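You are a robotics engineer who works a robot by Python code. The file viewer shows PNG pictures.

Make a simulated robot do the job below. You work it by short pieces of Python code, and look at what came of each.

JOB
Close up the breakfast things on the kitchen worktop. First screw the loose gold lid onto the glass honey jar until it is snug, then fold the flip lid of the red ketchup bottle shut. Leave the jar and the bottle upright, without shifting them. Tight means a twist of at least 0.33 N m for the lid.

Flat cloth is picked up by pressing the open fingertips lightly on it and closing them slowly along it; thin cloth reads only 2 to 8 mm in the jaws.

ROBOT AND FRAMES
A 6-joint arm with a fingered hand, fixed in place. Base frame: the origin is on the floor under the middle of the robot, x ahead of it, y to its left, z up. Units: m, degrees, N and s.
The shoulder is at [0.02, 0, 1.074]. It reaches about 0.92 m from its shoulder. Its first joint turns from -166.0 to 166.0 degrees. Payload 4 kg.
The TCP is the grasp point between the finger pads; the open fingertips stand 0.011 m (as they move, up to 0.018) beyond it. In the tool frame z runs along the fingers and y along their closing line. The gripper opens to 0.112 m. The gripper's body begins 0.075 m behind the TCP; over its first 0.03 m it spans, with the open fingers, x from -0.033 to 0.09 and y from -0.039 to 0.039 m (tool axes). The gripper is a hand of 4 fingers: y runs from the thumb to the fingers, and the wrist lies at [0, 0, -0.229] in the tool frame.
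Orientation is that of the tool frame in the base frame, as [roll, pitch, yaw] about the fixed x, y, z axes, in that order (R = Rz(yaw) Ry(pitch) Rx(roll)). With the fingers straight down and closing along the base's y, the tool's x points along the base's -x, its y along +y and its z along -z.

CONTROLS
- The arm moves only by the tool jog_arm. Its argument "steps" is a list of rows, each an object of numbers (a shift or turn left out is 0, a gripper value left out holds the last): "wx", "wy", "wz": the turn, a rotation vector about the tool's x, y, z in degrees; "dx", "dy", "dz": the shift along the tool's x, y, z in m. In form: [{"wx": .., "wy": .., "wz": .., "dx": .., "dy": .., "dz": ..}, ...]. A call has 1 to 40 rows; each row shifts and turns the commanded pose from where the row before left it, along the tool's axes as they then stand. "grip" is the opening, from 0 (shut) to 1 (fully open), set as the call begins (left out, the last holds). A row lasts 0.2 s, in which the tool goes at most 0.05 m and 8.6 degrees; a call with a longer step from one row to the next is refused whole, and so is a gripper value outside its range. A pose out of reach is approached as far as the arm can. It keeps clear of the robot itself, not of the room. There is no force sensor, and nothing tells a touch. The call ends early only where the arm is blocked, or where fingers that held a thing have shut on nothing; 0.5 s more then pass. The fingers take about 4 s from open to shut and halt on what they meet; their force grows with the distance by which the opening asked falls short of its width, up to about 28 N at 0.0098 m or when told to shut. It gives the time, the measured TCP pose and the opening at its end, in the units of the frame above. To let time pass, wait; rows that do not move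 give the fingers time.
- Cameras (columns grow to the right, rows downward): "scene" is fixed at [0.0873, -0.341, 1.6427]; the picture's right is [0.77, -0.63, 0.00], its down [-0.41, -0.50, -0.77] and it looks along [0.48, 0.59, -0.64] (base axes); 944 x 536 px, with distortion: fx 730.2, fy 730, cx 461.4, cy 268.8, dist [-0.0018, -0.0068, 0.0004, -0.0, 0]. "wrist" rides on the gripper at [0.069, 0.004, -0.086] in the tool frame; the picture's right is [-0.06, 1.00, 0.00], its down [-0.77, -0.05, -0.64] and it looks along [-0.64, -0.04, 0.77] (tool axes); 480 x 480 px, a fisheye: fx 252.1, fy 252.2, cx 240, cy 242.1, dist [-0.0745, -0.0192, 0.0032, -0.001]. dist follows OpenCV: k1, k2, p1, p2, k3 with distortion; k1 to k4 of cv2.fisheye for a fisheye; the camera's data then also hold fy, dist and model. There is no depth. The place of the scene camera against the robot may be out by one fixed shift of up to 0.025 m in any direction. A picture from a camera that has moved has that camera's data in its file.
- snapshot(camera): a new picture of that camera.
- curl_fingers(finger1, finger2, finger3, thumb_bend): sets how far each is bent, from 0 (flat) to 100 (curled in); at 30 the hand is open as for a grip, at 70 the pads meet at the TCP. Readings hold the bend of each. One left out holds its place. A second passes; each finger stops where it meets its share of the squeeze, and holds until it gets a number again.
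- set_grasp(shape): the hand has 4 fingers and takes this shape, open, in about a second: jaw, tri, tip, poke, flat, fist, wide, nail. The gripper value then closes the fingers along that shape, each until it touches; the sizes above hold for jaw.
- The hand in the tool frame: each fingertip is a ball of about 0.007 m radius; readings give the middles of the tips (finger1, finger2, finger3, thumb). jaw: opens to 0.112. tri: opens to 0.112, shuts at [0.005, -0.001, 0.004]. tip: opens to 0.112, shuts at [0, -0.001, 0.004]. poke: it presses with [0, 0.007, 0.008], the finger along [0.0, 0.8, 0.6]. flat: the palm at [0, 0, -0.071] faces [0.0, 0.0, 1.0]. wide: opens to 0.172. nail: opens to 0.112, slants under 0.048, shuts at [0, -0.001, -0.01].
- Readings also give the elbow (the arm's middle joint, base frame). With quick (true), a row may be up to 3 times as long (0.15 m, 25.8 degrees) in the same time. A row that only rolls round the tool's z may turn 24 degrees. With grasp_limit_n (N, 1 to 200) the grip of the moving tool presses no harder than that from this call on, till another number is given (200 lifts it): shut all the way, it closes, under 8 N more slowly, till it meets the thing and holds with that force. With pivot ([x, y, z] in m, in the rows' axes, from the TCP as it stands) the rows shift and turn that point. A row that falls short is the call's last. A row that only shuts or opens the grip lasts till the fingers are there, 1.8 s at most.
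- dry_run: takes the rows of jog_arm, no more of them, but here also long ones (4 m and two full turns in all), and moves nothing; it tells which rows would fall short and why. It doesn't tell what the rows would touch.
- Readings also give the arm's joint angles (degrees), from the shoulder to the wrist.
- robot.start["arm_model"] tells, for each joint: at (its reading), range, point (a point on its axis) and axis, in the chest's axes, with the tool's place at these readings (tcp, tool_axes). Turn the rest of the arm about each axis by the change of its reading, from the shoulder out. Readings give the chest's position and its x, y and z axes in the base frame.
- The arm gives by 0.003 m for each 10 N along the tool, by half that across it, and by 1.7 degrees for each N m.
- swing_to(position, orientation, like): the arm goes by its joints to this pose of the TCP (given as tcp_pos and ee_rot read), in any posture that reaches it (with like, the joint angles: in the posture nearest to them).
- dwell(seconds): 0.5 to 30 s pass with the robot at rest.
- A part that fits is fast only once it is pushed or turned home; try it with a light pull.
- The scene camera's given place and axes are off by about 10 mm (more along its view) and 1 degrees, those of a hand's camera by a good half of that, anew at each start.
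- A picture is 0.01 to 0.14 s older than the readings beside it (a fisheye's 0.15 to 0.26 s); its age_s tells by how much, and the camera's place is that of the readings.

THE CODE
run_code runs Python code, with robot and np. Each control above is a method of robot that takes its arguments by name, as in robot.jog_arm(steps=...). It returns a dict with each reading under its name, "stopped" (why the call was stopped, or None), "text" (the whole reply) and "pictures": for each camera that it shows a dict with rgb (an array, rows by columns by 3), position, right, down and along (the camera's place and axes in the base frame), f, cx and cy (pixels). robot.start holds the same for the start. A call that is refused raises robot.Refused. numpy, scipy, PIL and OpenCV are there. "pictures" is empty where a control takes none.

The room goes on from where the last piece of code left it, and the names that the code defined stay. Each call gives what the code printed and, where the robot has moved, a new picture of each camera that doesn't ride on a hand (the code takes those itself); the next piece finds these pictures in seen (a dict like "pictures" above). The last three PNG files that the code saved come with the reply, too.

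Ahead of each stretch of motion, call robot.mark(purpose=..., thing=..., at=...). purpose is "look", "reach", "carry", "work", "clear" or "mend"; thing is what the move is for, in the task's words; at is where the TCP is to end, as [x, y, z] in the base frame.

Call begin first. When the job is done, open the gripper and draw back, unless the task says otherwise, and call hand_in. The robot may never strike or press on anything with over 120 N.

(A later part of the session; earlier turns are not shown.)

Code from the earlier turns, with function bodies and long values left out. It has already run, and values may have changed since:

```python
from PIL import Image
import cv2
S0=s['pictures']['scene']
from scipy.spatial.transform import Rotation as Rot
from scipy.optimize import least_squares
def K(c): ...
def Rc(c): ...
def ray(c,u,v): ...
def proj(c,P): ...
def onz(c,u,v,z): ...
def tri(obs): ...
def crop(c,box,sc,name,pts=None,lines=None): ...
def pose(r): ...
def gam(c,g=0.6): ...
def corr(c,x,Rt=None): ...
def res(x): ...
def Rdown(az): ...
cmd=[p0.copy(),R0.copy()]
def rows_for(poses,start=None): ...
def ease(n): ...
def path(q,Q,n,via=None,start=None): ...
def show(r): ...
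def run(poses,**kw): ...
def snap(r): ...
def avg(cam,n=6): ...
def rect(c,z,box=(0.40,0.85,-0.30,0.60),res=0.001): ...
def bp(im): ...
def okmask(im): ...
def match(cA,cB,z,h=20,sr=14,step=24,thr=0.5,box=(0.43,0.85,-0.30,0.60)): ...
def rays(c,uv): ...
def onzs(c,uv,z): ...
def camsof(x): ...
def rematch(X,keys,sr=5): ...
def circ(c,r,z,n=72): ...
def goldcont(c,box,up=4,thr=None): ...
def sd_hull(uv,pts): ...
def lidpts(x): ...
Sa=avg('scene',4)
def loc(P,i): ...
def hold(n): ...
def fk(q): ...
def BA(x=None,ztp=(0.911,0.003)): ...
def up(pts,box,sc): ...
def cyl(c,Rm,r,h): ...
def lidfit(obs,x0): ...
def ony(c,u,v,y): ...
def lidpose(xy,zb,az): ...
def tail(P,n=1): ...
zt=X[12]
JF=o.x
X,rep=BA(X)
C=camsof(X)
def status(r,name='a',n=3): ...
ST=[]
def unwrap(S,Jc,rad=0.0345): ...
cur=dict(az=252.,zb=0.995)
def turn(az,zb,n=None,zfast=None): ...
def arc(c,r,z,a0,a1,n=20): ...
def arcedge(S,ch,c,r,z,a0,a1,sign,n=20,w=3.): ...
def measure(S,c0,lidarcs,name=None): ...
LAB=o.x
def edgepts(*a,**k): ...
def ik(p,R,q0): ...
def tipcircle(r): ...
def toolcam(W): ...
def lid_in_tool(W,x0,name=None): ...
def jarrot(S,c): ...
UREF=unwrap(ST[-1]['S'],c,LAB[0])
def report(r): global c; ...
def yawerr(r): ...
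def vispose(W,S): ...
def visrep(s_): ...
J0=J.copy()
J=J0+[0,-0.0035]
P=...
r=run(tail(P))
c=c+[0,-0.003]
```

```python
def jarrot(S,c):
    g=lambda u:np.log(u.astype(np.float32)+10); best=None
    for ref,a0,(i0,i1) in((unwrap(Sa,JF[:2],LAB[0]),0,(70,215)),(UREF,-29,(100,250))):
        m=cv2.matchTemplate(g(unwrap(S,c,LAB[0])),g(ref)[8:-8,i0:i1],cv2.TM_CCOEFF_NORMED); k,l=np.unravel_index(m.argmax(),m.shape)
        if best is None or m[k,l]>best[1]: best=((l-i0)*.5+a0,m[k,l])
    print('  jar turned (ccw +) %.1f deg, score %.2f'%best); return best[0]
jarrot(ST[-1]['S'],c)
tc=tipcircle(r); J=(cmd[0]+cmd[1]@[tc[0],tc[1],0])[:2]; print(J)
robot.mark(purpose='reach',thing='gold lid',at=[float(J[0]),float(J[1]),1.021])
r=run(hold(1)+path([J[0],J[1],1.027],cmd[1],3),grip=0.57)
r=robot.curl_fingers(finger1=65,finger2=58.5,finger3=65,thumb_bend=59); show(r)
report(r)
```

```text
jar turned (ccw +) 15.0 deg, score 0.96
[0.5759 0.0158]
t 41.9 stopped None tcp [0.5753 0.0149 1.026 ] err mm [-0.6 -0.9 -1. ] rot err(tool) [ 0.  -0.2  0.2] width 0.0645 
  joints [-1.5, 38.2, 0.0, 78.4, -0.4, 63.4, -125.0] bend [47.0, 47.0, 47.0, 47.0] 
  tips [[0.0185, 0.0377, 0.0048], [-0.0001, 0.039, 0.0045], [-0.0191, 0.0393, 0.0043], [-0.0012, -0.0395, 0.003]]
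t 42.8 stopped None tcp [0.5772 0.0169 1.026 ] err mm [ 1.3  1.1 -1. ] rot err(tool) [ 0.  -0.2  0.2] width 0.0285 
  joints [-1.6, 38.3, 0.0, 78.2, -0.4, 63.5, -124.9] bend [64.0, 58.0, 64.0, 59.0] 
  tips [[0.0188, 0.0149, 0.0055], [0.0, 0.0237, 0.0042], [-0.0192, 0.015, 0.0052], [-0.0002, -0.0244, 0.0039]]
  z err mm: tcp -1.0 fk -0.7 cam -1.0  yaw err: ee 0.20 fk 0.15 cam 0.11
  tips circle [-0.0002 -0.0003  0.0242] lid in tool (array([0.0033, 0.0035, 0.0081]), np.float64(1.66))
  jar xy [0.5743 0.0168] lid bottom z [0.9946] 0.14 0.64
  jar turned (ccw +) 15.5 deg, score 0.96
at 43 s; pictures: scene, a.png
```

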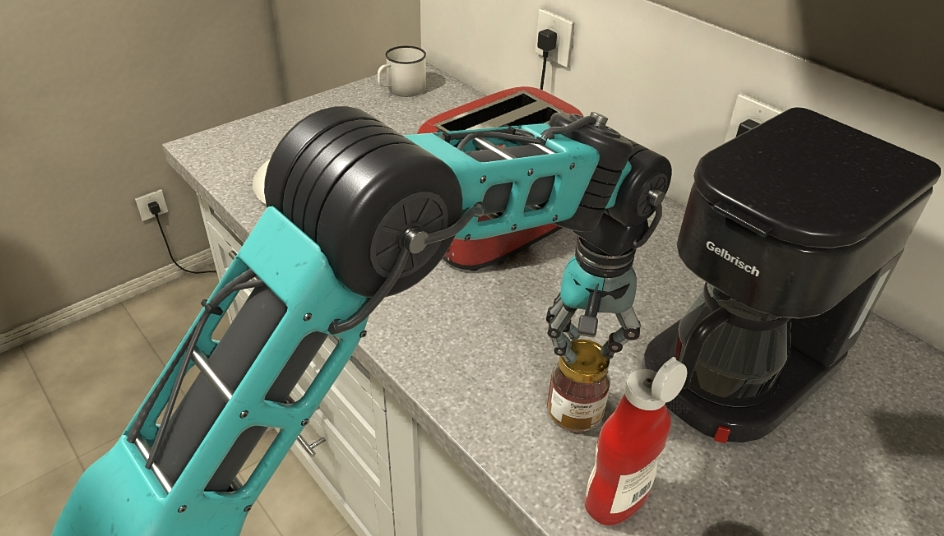

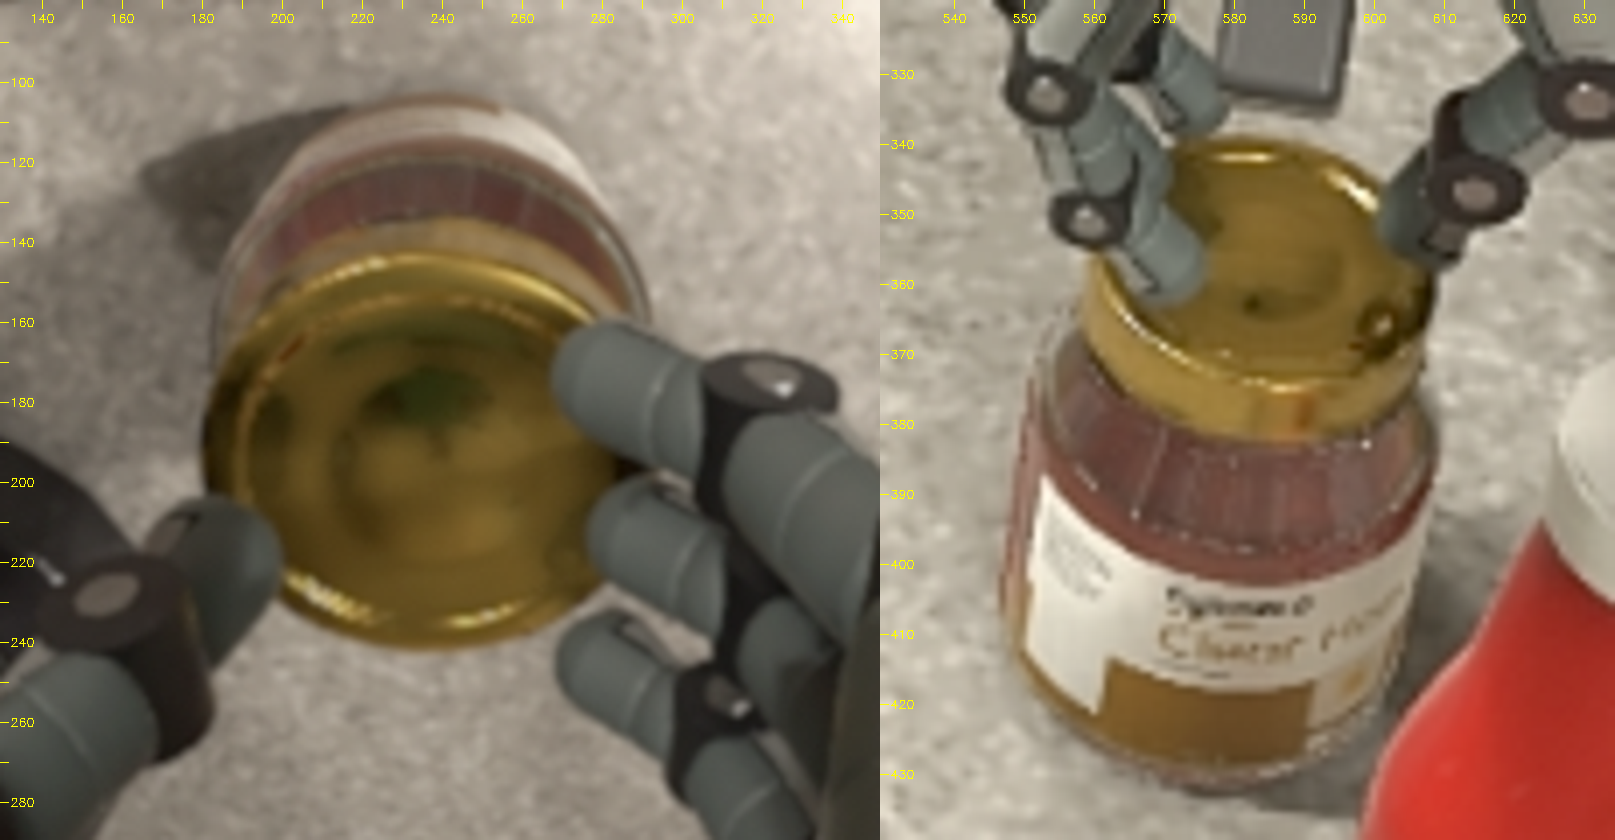

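```python
robot.mark(purpose='work',thing='gold lid',at=[float(J[0]),float(J[1]),1.019])
r=run(tail(path([J[0],J[1],1.008],cmd[1],5)))
report(r); visrep(ST[-1])
```

```text
t 44.5 stopped None tcp [0.5765 0.0168 1.0216] err mm [ 0.6  1.  13.6] rot err(tool) [ 0.1 -0.2  0.2] width 0.0269 
  joints [-1.7, 38.6, 0.0, 78.6, -0.2, 62.8, -124.9] bend [65.0, 58.0, 65.0, 59.0] 
  tips [[0.0187, 0.0134, 0.0048], [0.0008, 0.0228, 0.0052], [-0.0189, 0.0131, 0.0047], [-0.0002, -0.0244, 0.0039]]
  z err mm: tcp 13.6 fk 13.4 cam 13.6  yaw err: ee 0.20 fk 0.23 cam 0.21
  tips circle [ 0.     -0.0008  0.0235] lid in tool (array([0.0011, 0.0017, 0.0105]), np.float64(1.45))
  jar xy [0.5744 0.0167] lid bottom z [0.9948] 0.14 1.16
  jar turned (ccw +) 15.5 deg, score 0.96
44.5 j7 -124.9 n 382 0.12 vis pos [-0.9  0.9 12.9] vis rot [-0.02 -0.17  0.2 ] read [ 0.1 -0.2  0.2] age 0.244
at 44 s; pictures: scene, a.png
```

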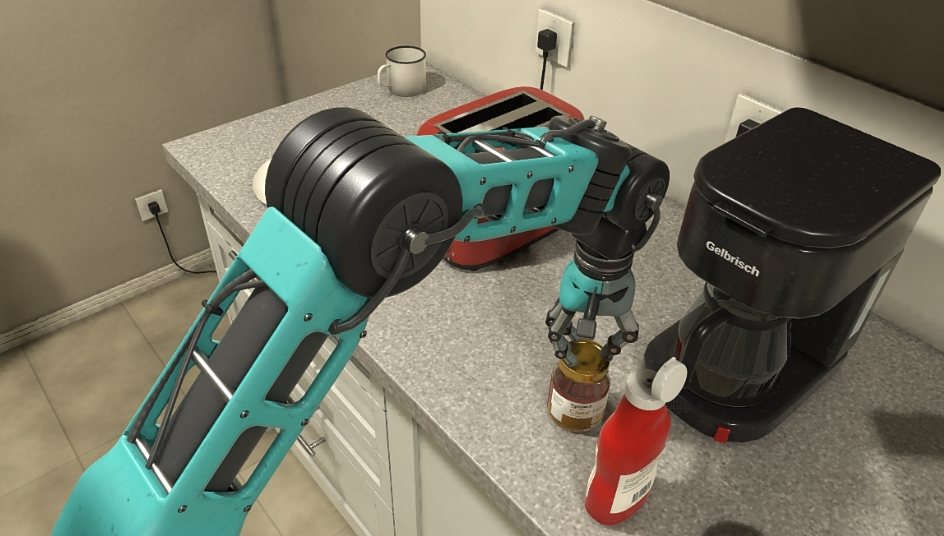

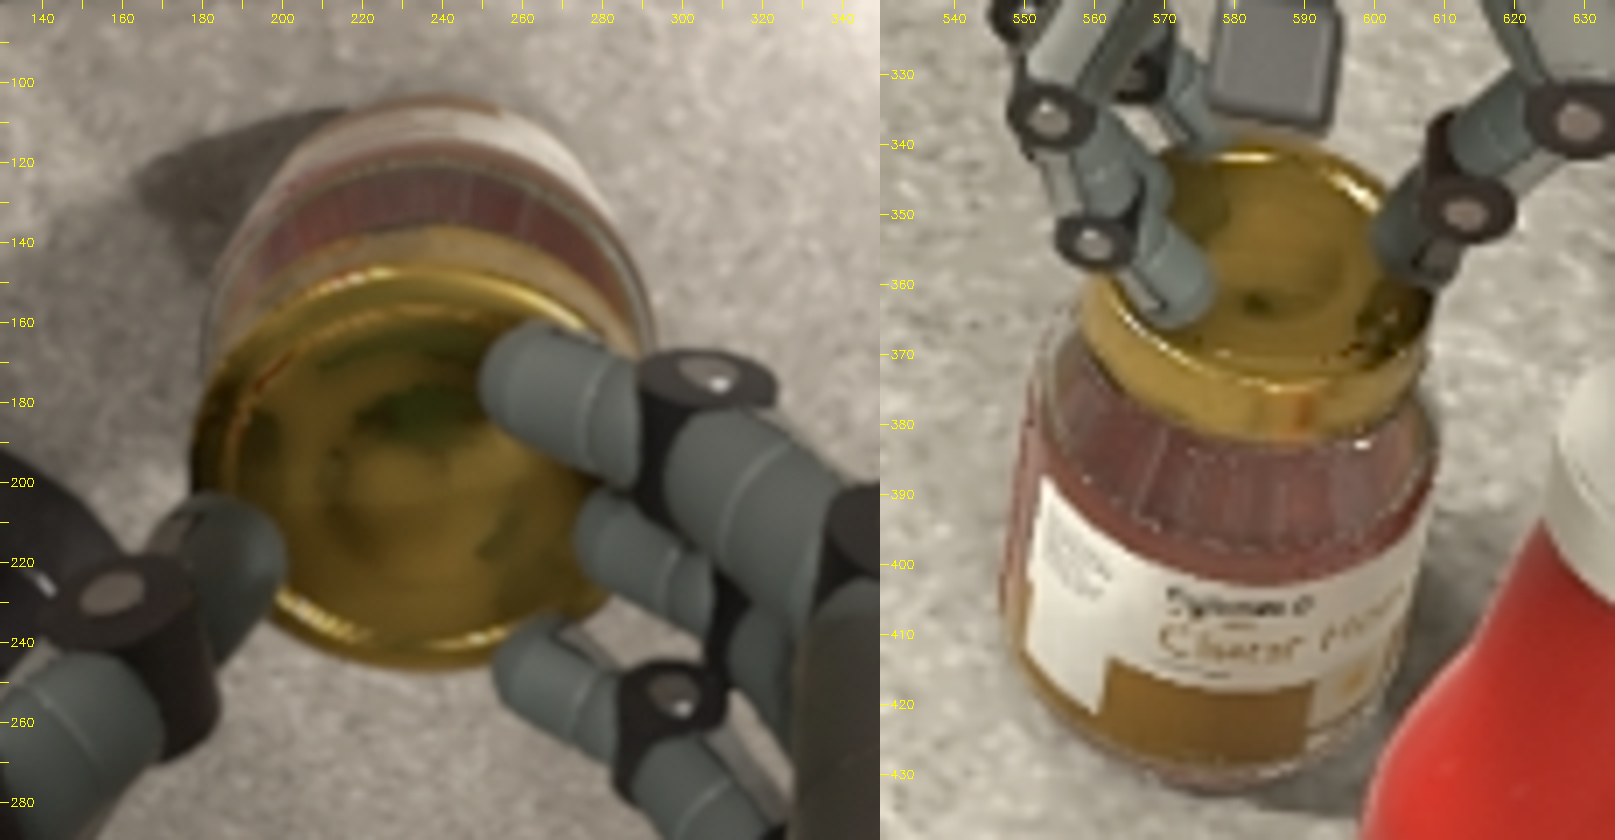

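```python
P=[(np.r_[J,1.0055],Rdown(217)),(np.r_[J,1.004],Rdown(216.5))]+[(np.r_[J,1.004],Rdown(a)) for a in(214,211,208,205,202)]
r=run(tail(P,3)); report(r); visrep(ST[-1])
```

```text
t 46.6 stopped None tcp [0.5761 0.0165 1.0219] err mm [ 0.2  0.7 17.9] rot err(tool) [ 0.2 -0.3 -0.8] width 0.0235 
  joints [-1.8, 38.3, 0.0, 79.1, 0.2, 62.2, -111.2] bend [68.0, 59.0, 65.0, 61.0] 
  tips [[0.0196, 0.0093, 0.005], [-0.0001, 0.0233, 0.0055], [-0.0186, 0.0143, 0.0044], [0.0004, -0.0231, 0.0043]]
  z err mm: tcp 17.9 fk 17.8 cam 18.6  yaw err: ee -0.80 fk -0.82 cam -0.90
  tips circle [-0.0011 -0.0001  0.023 ] lid in tool (array([0.0031, 0.0031, 0.0019]), np.float64(1.22))
  jar xy [0.5745 0.0168] lid bottom z [0.9944] 0.14 0.73
  jar turned (ccw +) 15.0 deg, score 0.96
46.6 j7 -111.2 n 394 0.09 vis pos [-1.7  0.7 17.4] vis rot [ 0.25 -0.32 -0.86] read [ 0.2 -0.3 -0.8] age 0.233
at 47 s; pictures: scene, a.png
```

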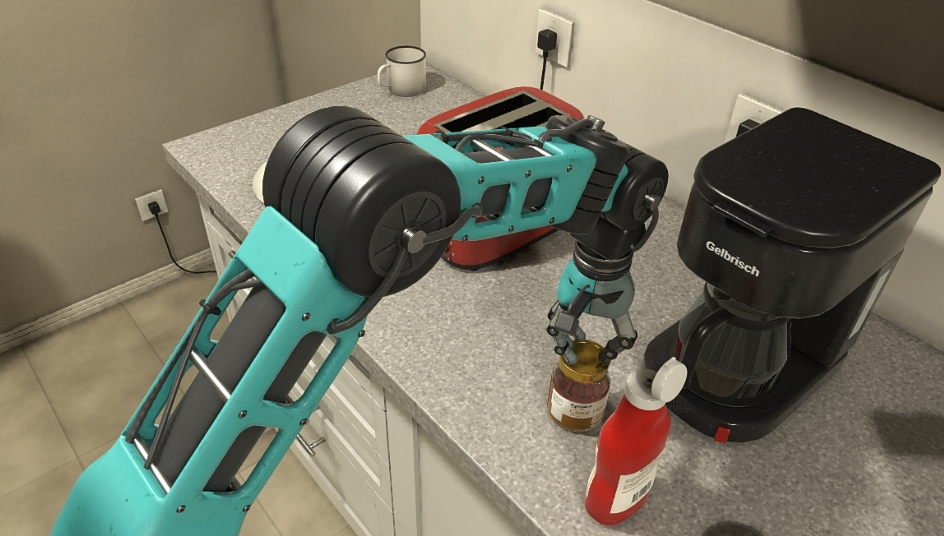

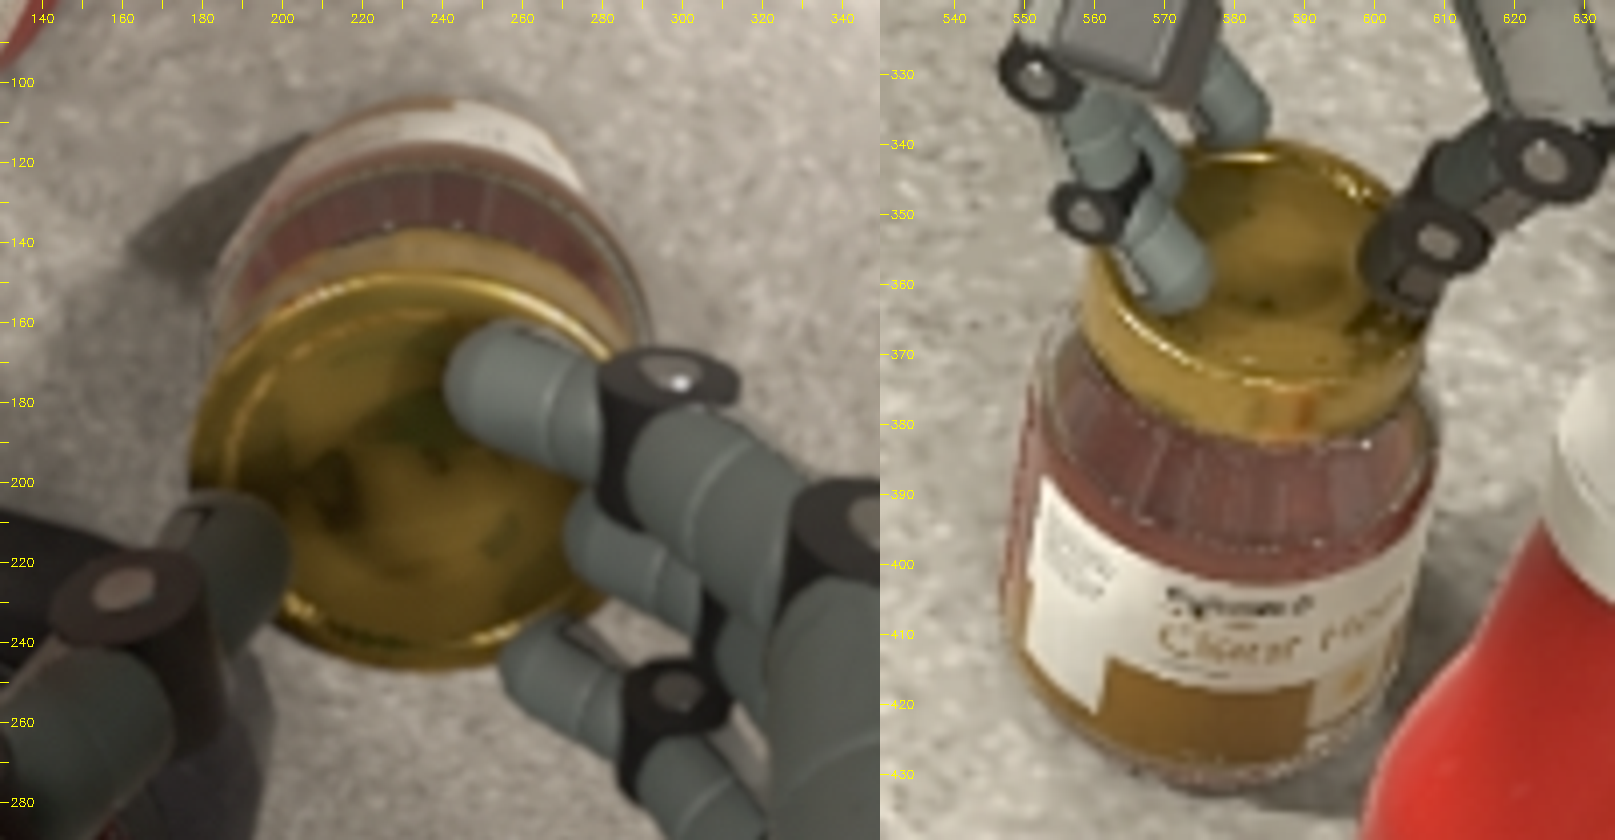

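```python
def unwrapW(s_,zb):
    W=s_['W']; c_=toolcam(W); a=np.radians(np.arange(-60,60,0.125)); z=np.arange(zb+0.008,zb-0.014,-0.0002)
    A,Z=np.meshgrid(a,z); uv=proj(c_,np.c_[-0.001+0.0286*np.cos(A.ravel()),0.0013+0.0286*np.sin(A.ravel()),Z.ravel()]).reshape(*A.shape,2).astype(np.float32)
    return cv2.remap(gam(W,.7)['rgb'],uv[...,0],uv[...,1],cv2.INTER_CUBIC)
ims=[]
for s_ in ST[8:]:
    zb=s_['r']['tcp_pos'][2]-0.9966; im=unwrapW(s_,zb).copy(); cv2.putText(im,str(s_['r']['t']),(5,15),0,.5,(255,255,0),1); ims.append(im)
im=np.vstack(ims)
for x in range(0,960,80): cv2.line(im,(x,0),(x,6),(0,255,255),1)
Image.fromarray(im).save('a.png')
crop(gam(ST[-2]['W'],.7),(185,95,295,165),10,'b.png');crop(gam(ST[-1]['W'],.7),(185,95,295,165),10,'c.png')
```

```text
at 47 s; pictures: a.png, b.png, c.png
```

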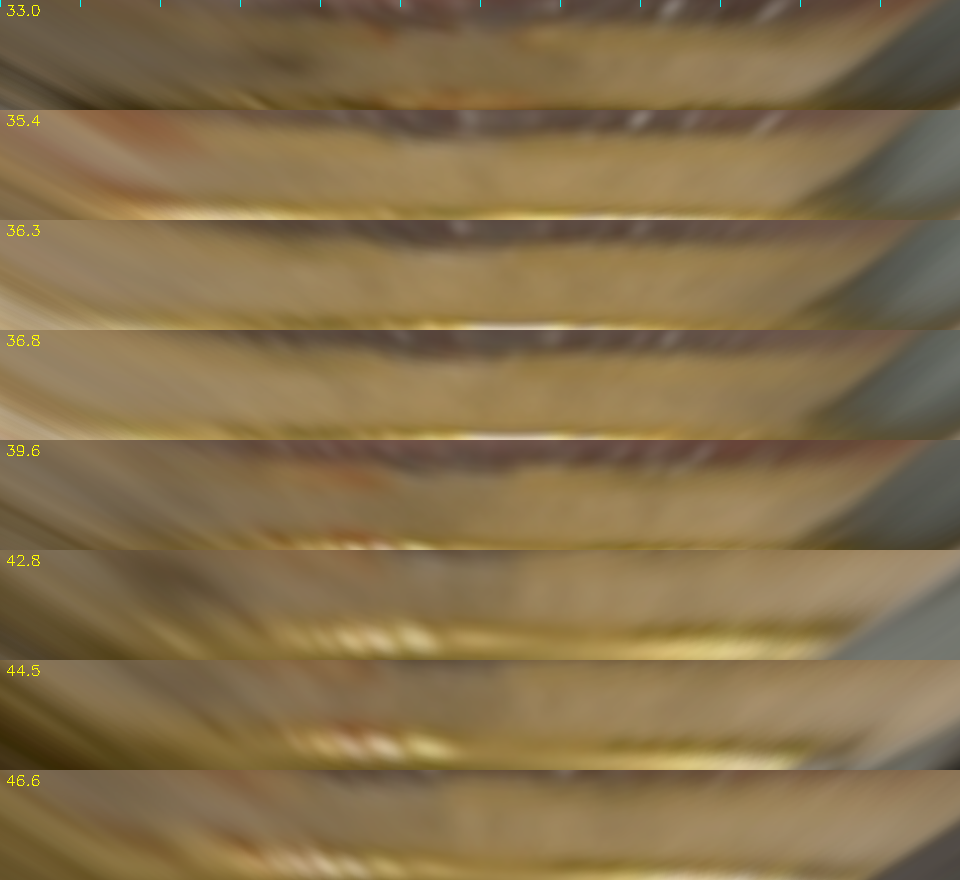

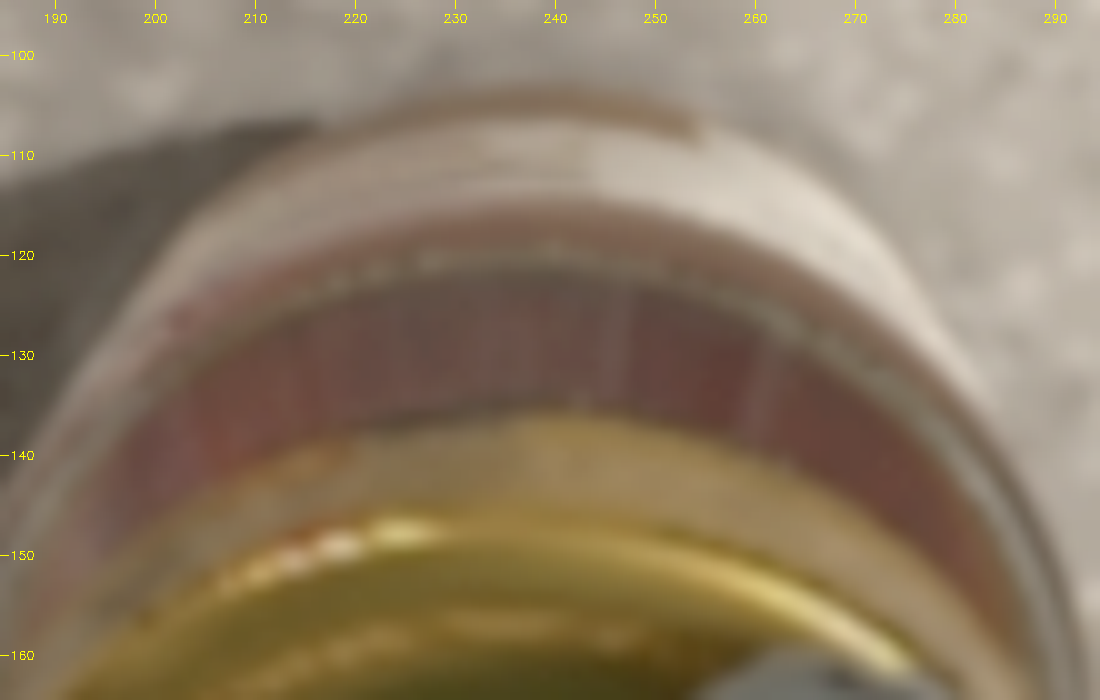

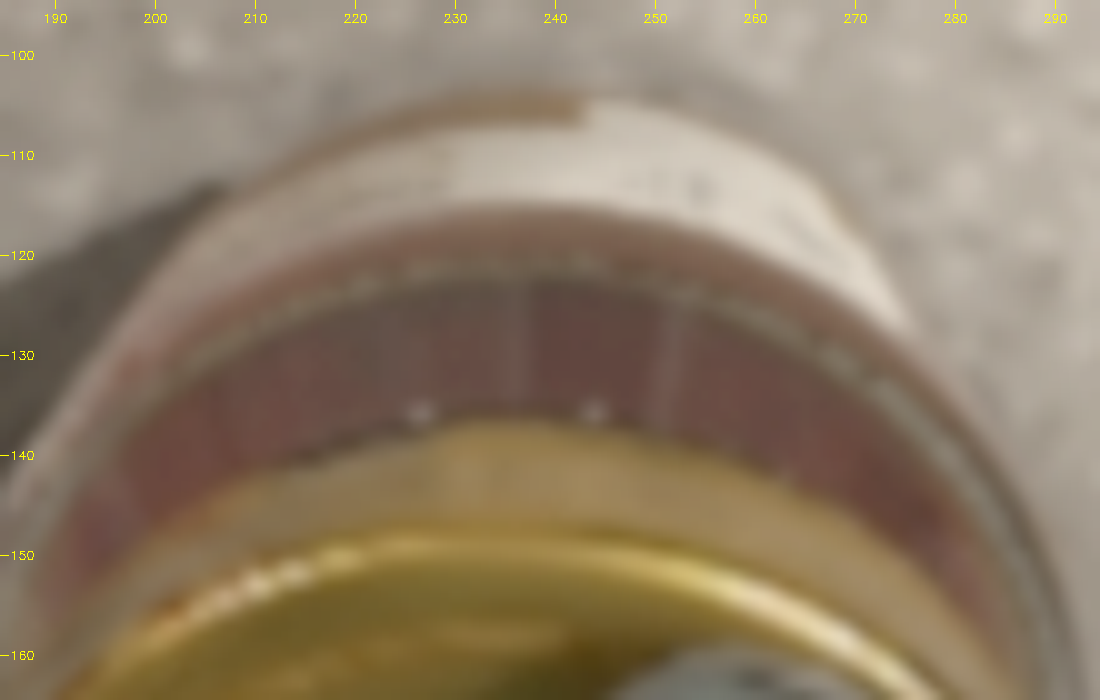

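```python
P=[(np.r_[J,1.003],Rdown(a)) for a in(199.5,197,194)]
r=run(tail(P,3)); report(r); visrep(ST[-1]); crop(gam(ST[-1]['W'],.7),(185,95,295,165),10,'c.png')
```

```text
t 48.3 stopped None tcp [0.5761 0.0167 1.0222] err mm [ 0.2  0.9 19.2] rot err(tool) [ 0.9  -0.8  -0.49] width 0.0215 
  joints [-2.2, 38.2, 0.0, 79.3, 1.5, 61.6, -103.6] bend [69.0, 59.0, 66.0, 61.0] 
  tips [[0.0179, 0.0078, 0.0035], [-0.0004, 0.0221, 0.0038], [-0.0194, 0.0118, 0.0046], [0.0004, -0.0231, 0.0043]]
  z err mm: tcp 19.2 fk 18.9 cam 18.6  yaw err: ee -0.49 fk -0.47 cam -0.49
  tips circle [-0.0019 -0.0008  0.0221] lid in tool (array([ 0.0005, -0.    ,  0.0068]), np.float64(1.37))
  jar xy [0.5745 0.0167] lid bottom z [0.9944] 0.14 0.92
  jar turned (ccw +) 15.0 deg, score 0.96
48.3 j7 -103.6 n 360 0.08 vis pos [-0.9  0.9 17. ] vis rot [ 0.45 -0.63 -0.62] read [ 0.9  -0.8  -0.49] age 0.254
at 48 s; pictures: scene, a.png, c.png
```

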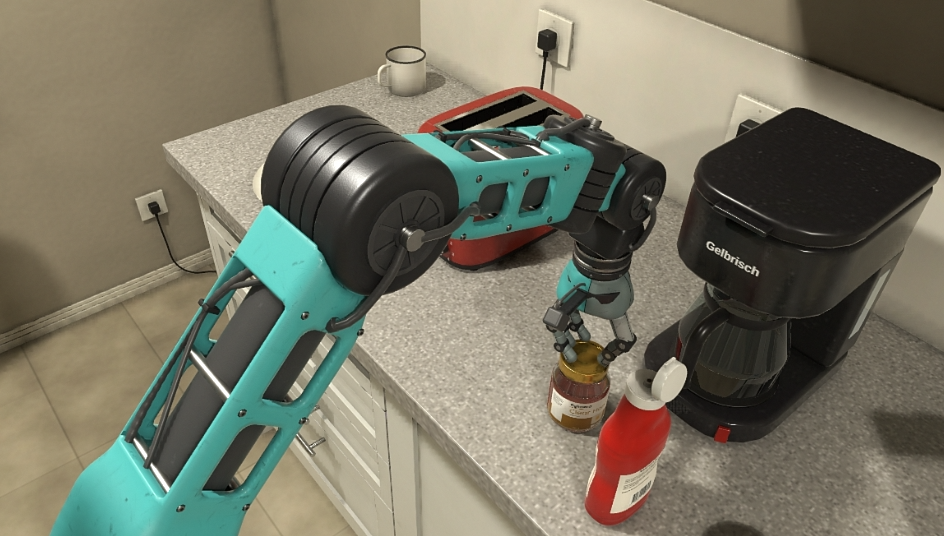

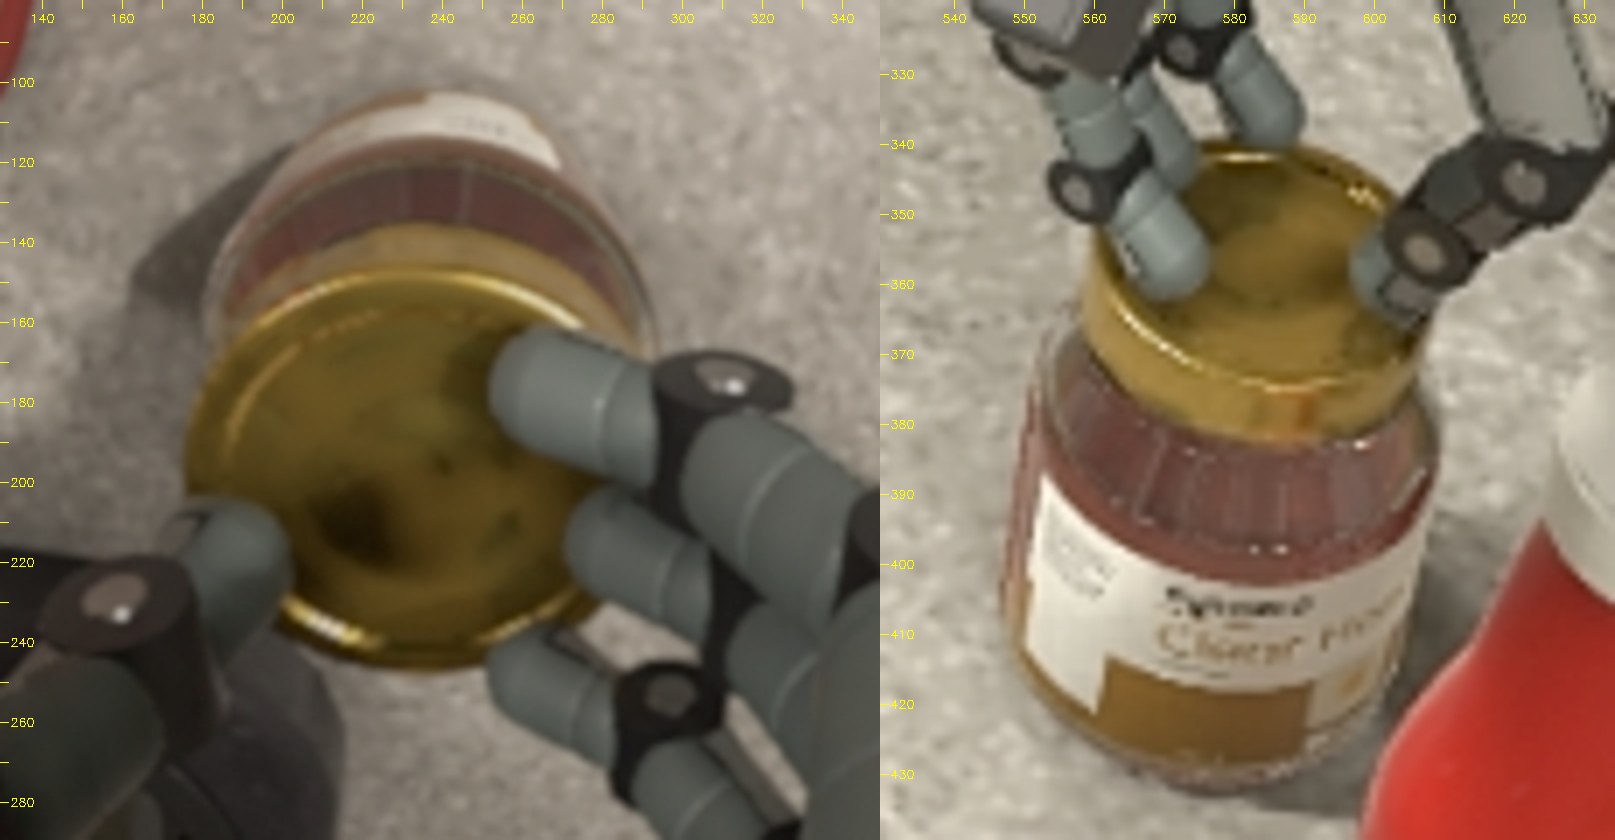

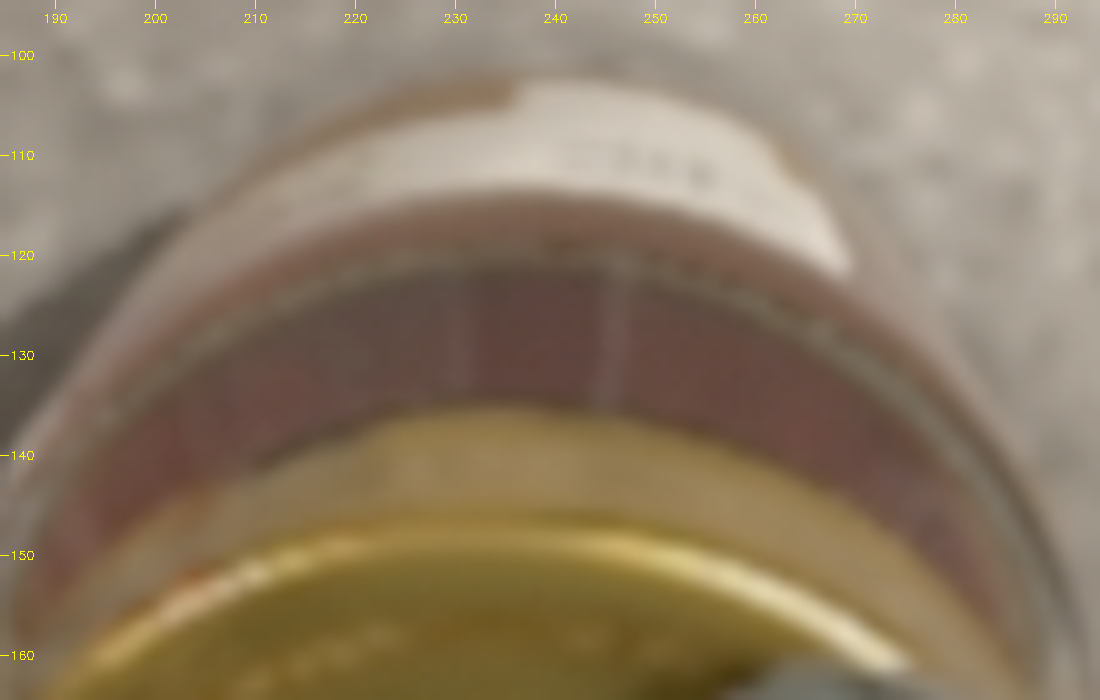

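```python
robot.mark(purpose='clear',thing='gold lid',at=[float(J[0]),float(J[1]),1.028])
r=run(tail(path([J[0],J[1],1.028],cmd[1],4),2)); report(r); visrep(ST[-1]); crop(gam(ST[-1]['W'],.7),(185,95,295,165),10,'c.png')
```

```text
t 49.6 stopped None tcp [0.5755 0.0155 1.0262] err mm [-0.4 -0.3 -1.8] rot err(tool) [ 0.2  0.2 -0.2] width 0.0284 
  joints [-1.8, 38.3, 0.0, 78.1, 0.5, 63.7, -102.9] bend [64.0, 57.0, 64.0, 59.0] 
  tips [[0.0191, 0.015, 0.005], [0.0002, 0.0242, 0.0048], [-0.0197, 0.0152, 0.0041], [0.0, -0.0245, 0.0029]]
  z err mm: tcp -1.8 fk -1.2 cam -1.7  yaw err: ee -0.20 fk -0.25 cam -0.22
  tips circle [-0.0004 -0.0001  0.0245] lid in tool (array([0.0017, 0.0025, 0.0069]), np.float64(1.92))
  jar xy [0.5745 0.0168] lid bottom z [0.9943] 0.14 0.63
  jar turned (ccw +) 15.0 deg, score 0.96
49.6 j7 -102.9 n 377 0.08 vis pos [-1.4 -0.1 -2.2] vis rot [ 0.21  0.21 -0.2 ] read [ 0.2  0.2 -0.2] age 0.241
at 50 s; pictures: scene, a.png, c.png
```

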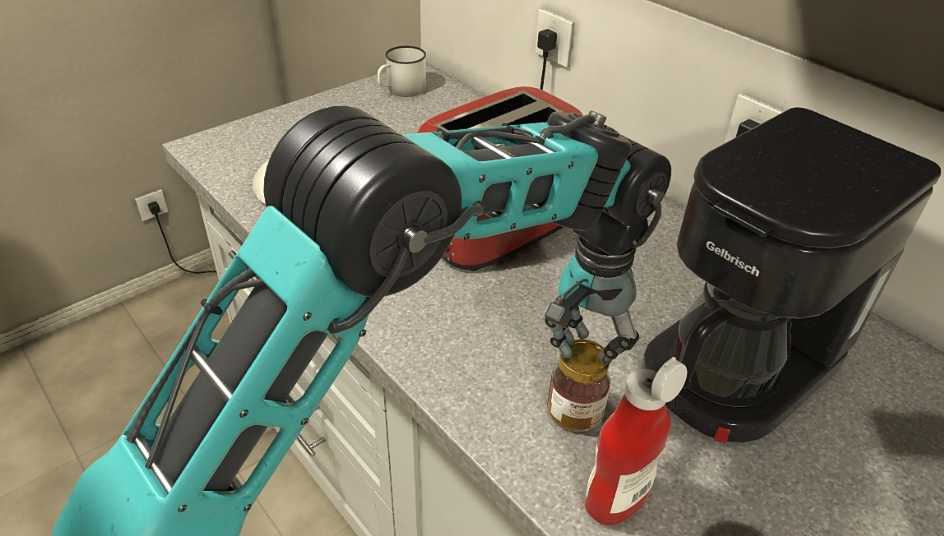

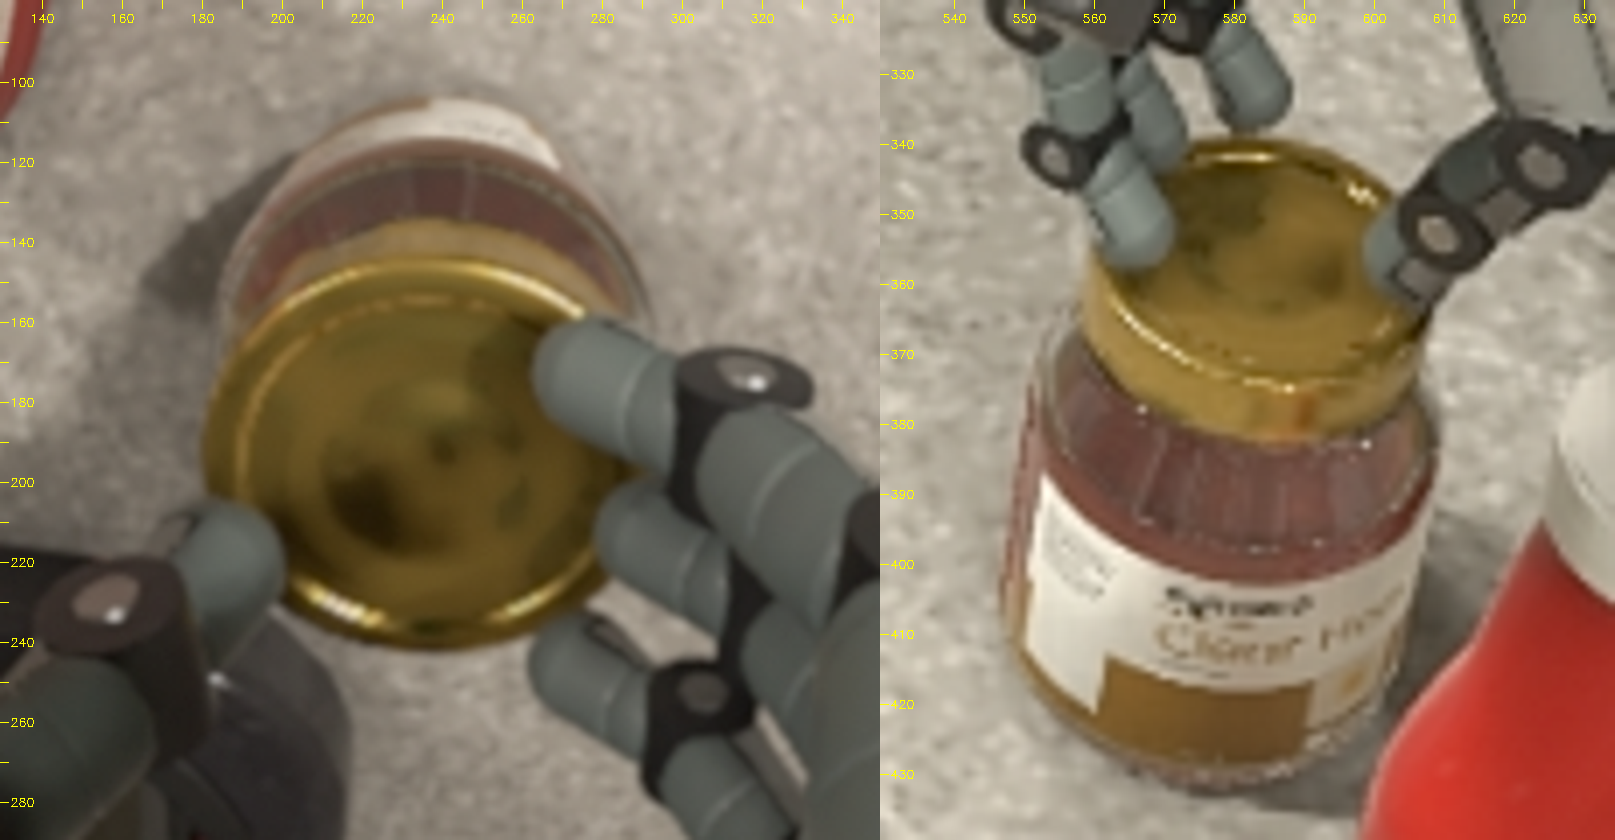

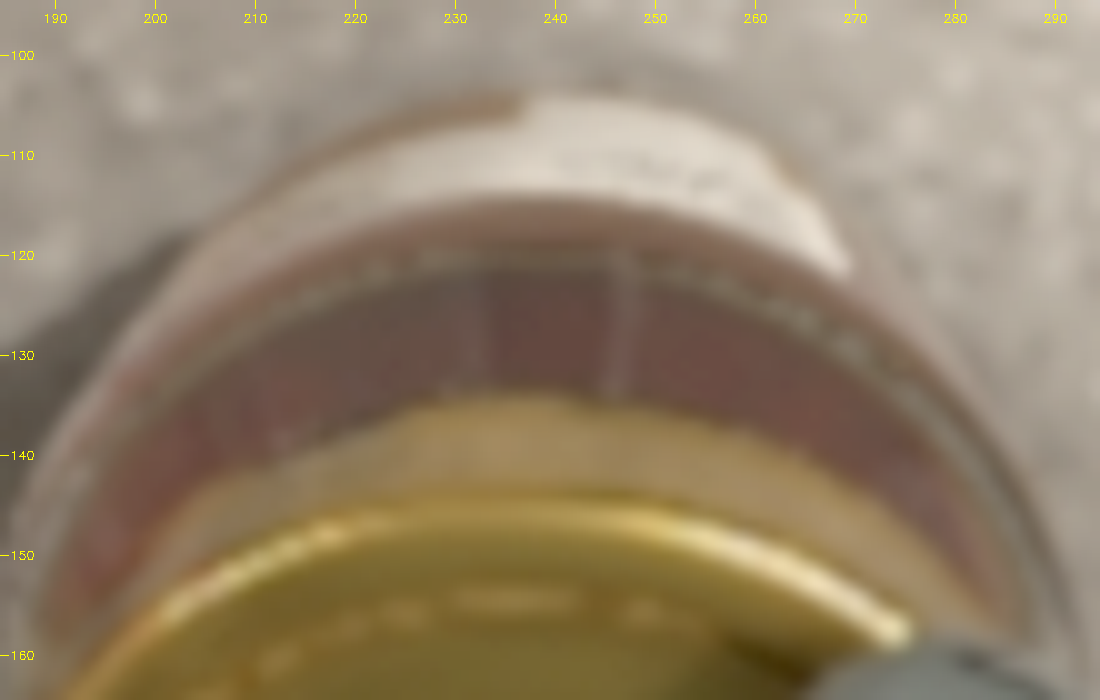

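```python
print(lid_in_tool(ST[-1]['W'],[-0.001,0.0015,0.030]))
robot.mark(purpose='work',thing='gold lid',at=[float(J[0]),float(J[1]),1.021])
r=robot.curl_fingers(finger1=61.5,finger2=56,finger3=63.5,thumb_bend=57); show(r)
r=run(path([J[0],J[1],1.001],cmd[1],6)); report(r)
```

```text
(array([0.0011, 0.0022, 0.0306]), np.float64(0.71))
t 50.5 stopped None tcp [0.5755 0.0155 1.0262] err mm [-0.4 -0.3 -1.8] rot err(tool) [ 0.2  0.2 -0.2] width 0.0361 
  joints [-1.8, 38.2, 0.0, 78.1, 0.5, 63.7, -102.9] bend [61.0, 56.0, 63.0, 56.0] 
  tips [[0.0191, 0.0193, 0.004], [-0.0002, 0.0262, 0.0042], [-0.0187, 0.0158, 0.0052], [-0.0003, -0.0271, 0.0029]]
t 52.0 stopped None tcp [0.5751 0.0178 1.0223] err mm [-0.8  2.  21.3] rot err(tool) [-0.9 -0.4 -0.5] width 0.0356 
  joints [-1.2, 38.5, 0.0, 79.0, -1.8, 62.3, -101.6] bend [62.0, 57.0, 64.0, 56.0] 
  tips [[0.0183, 0.0189, 0.0045], [-0.0003, 0.0248, 0.0041], [-0.0188, 0.0151, 0.0039], [-0.0002, -0.0284, 0.004]]
  z err mm: tcp 21.3 fk 19.4 cam 20.6  yaw err: ee -0.50 fk -0.39 cam -0.38
  tips circle [ 0.0017 -0.0018  0.0266] lid in tool (array([ 0.0004, -0.0005,  0.0103]), np.float64(1.47))
  jar xy [0.5746 0.0169] lid bottom z [0.9941] 0.13 0.55
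  jar turned (ccw +) 15.0 deg, score 0.96
at 52 s; pictures: scene, a.png
```

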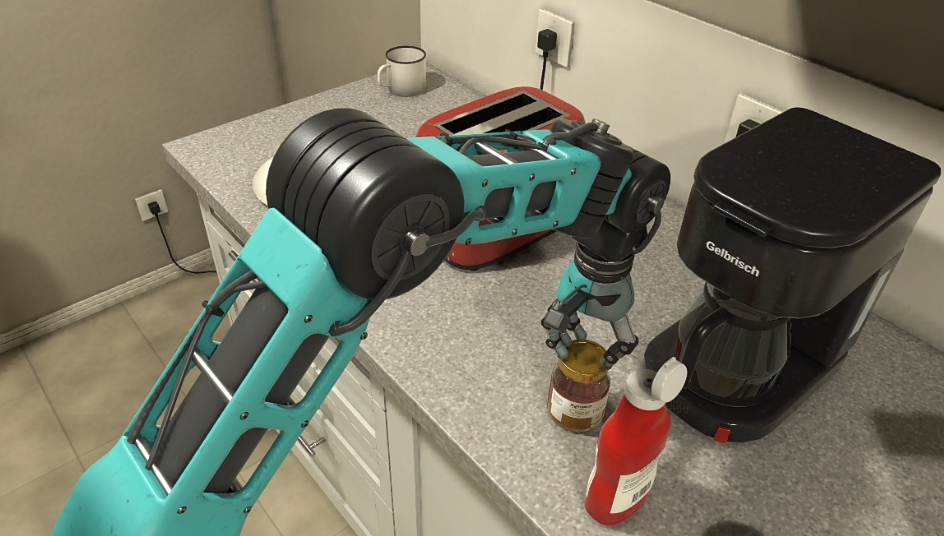

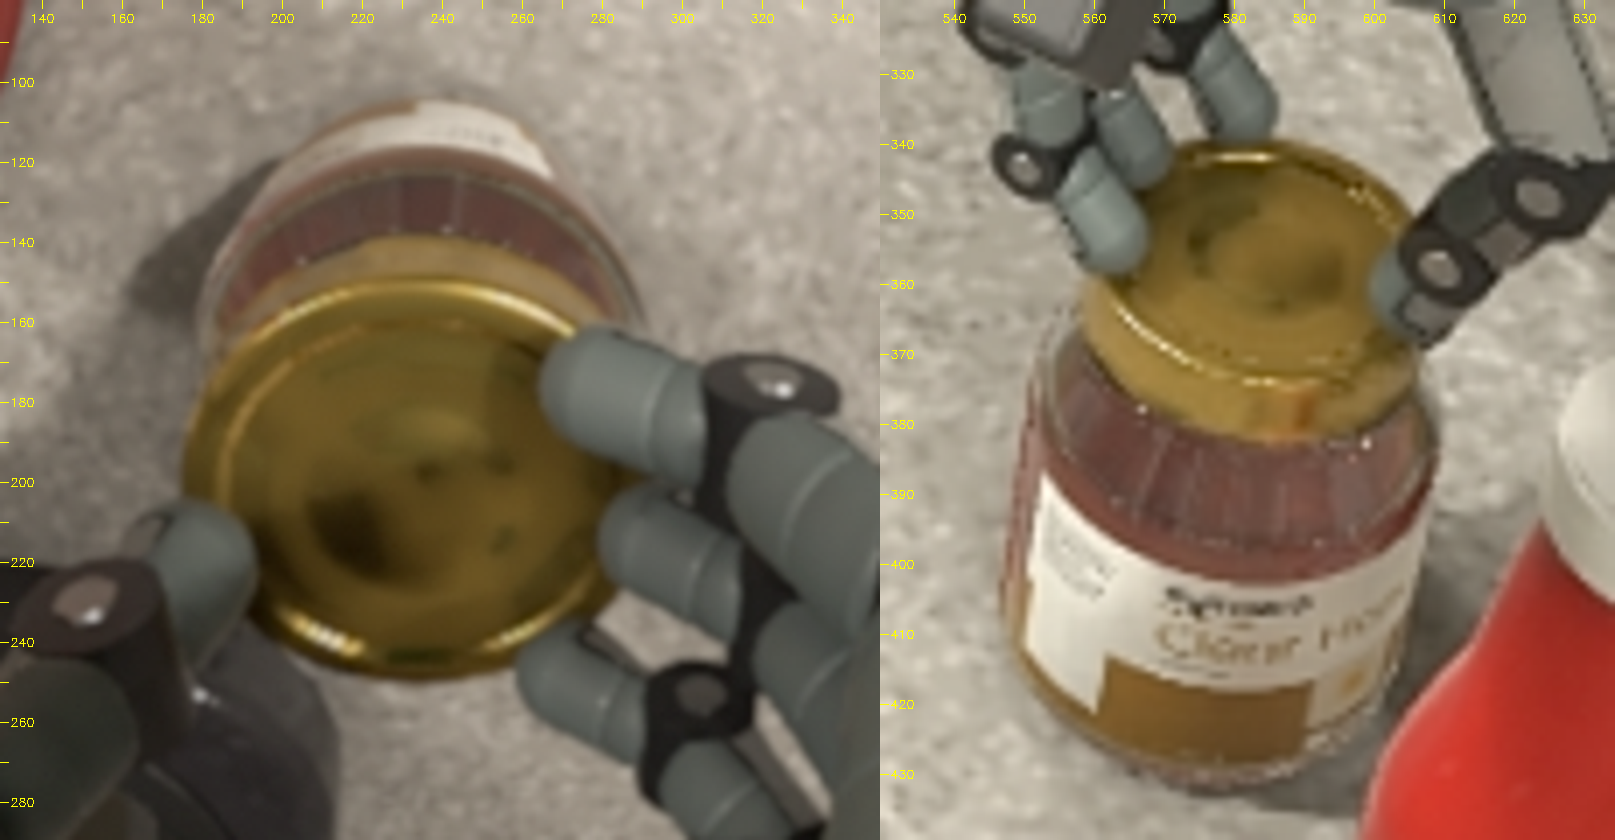

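```python
P=[(np.r_[J,1.002],Rdown(a)) for a in(191,188,185.5,184,183)]
r=run(tail(P,1)); report(r); visrep(ST[-1]); crop(gam(ST[-1]['W'],.7),(185,95,295,165),10,'c.png')
```

```text
t 53.6 stopped None tcp [0.5746 0.0178 1.0216] err mm [-1.3  2.  19.6] rot err(tool) [-1.1  -0.49 -0.9 ] width 0.0338 
  joints [-1.1, 38.3, 0.0, 79.3, -2.3, 61.8, -90.7] bend [63.0, 57.0, 64.0, 56.0] 
  tips [[0.0182, 0.0171, 0.0033], [-0.0003, 0.0248, 0.0041], [-0.0192, 0.0162, 0.0043], [-0.0002, -0.0284, 0.004]]
  z err mm: tcp 19.6 fk 18.9 cam 18.5  yaw err: ee -0.90 fk -0.83 cam -0.80
  tips circle [-0.0001 -0.0019  0.0265] lid in tool (array([-0.0005,  0.0009,  0.0094]), np.float64(1.28))
  jar xy [0.5759 0.0181] lid bottom z [0.9938] 0.16 0.48
  jar turned (ccw +) 10.0 deg, score 0.97
53.6 j7 -90.7 n 349 0.06 vis pos [-2.2  2.4 17.6] vis rot [-0.89 -0.48 -0.89] read [-1.1  -0.49 -0.9 ] age 0.235
at 54 s; pictures: scene, a.png, c.png
```

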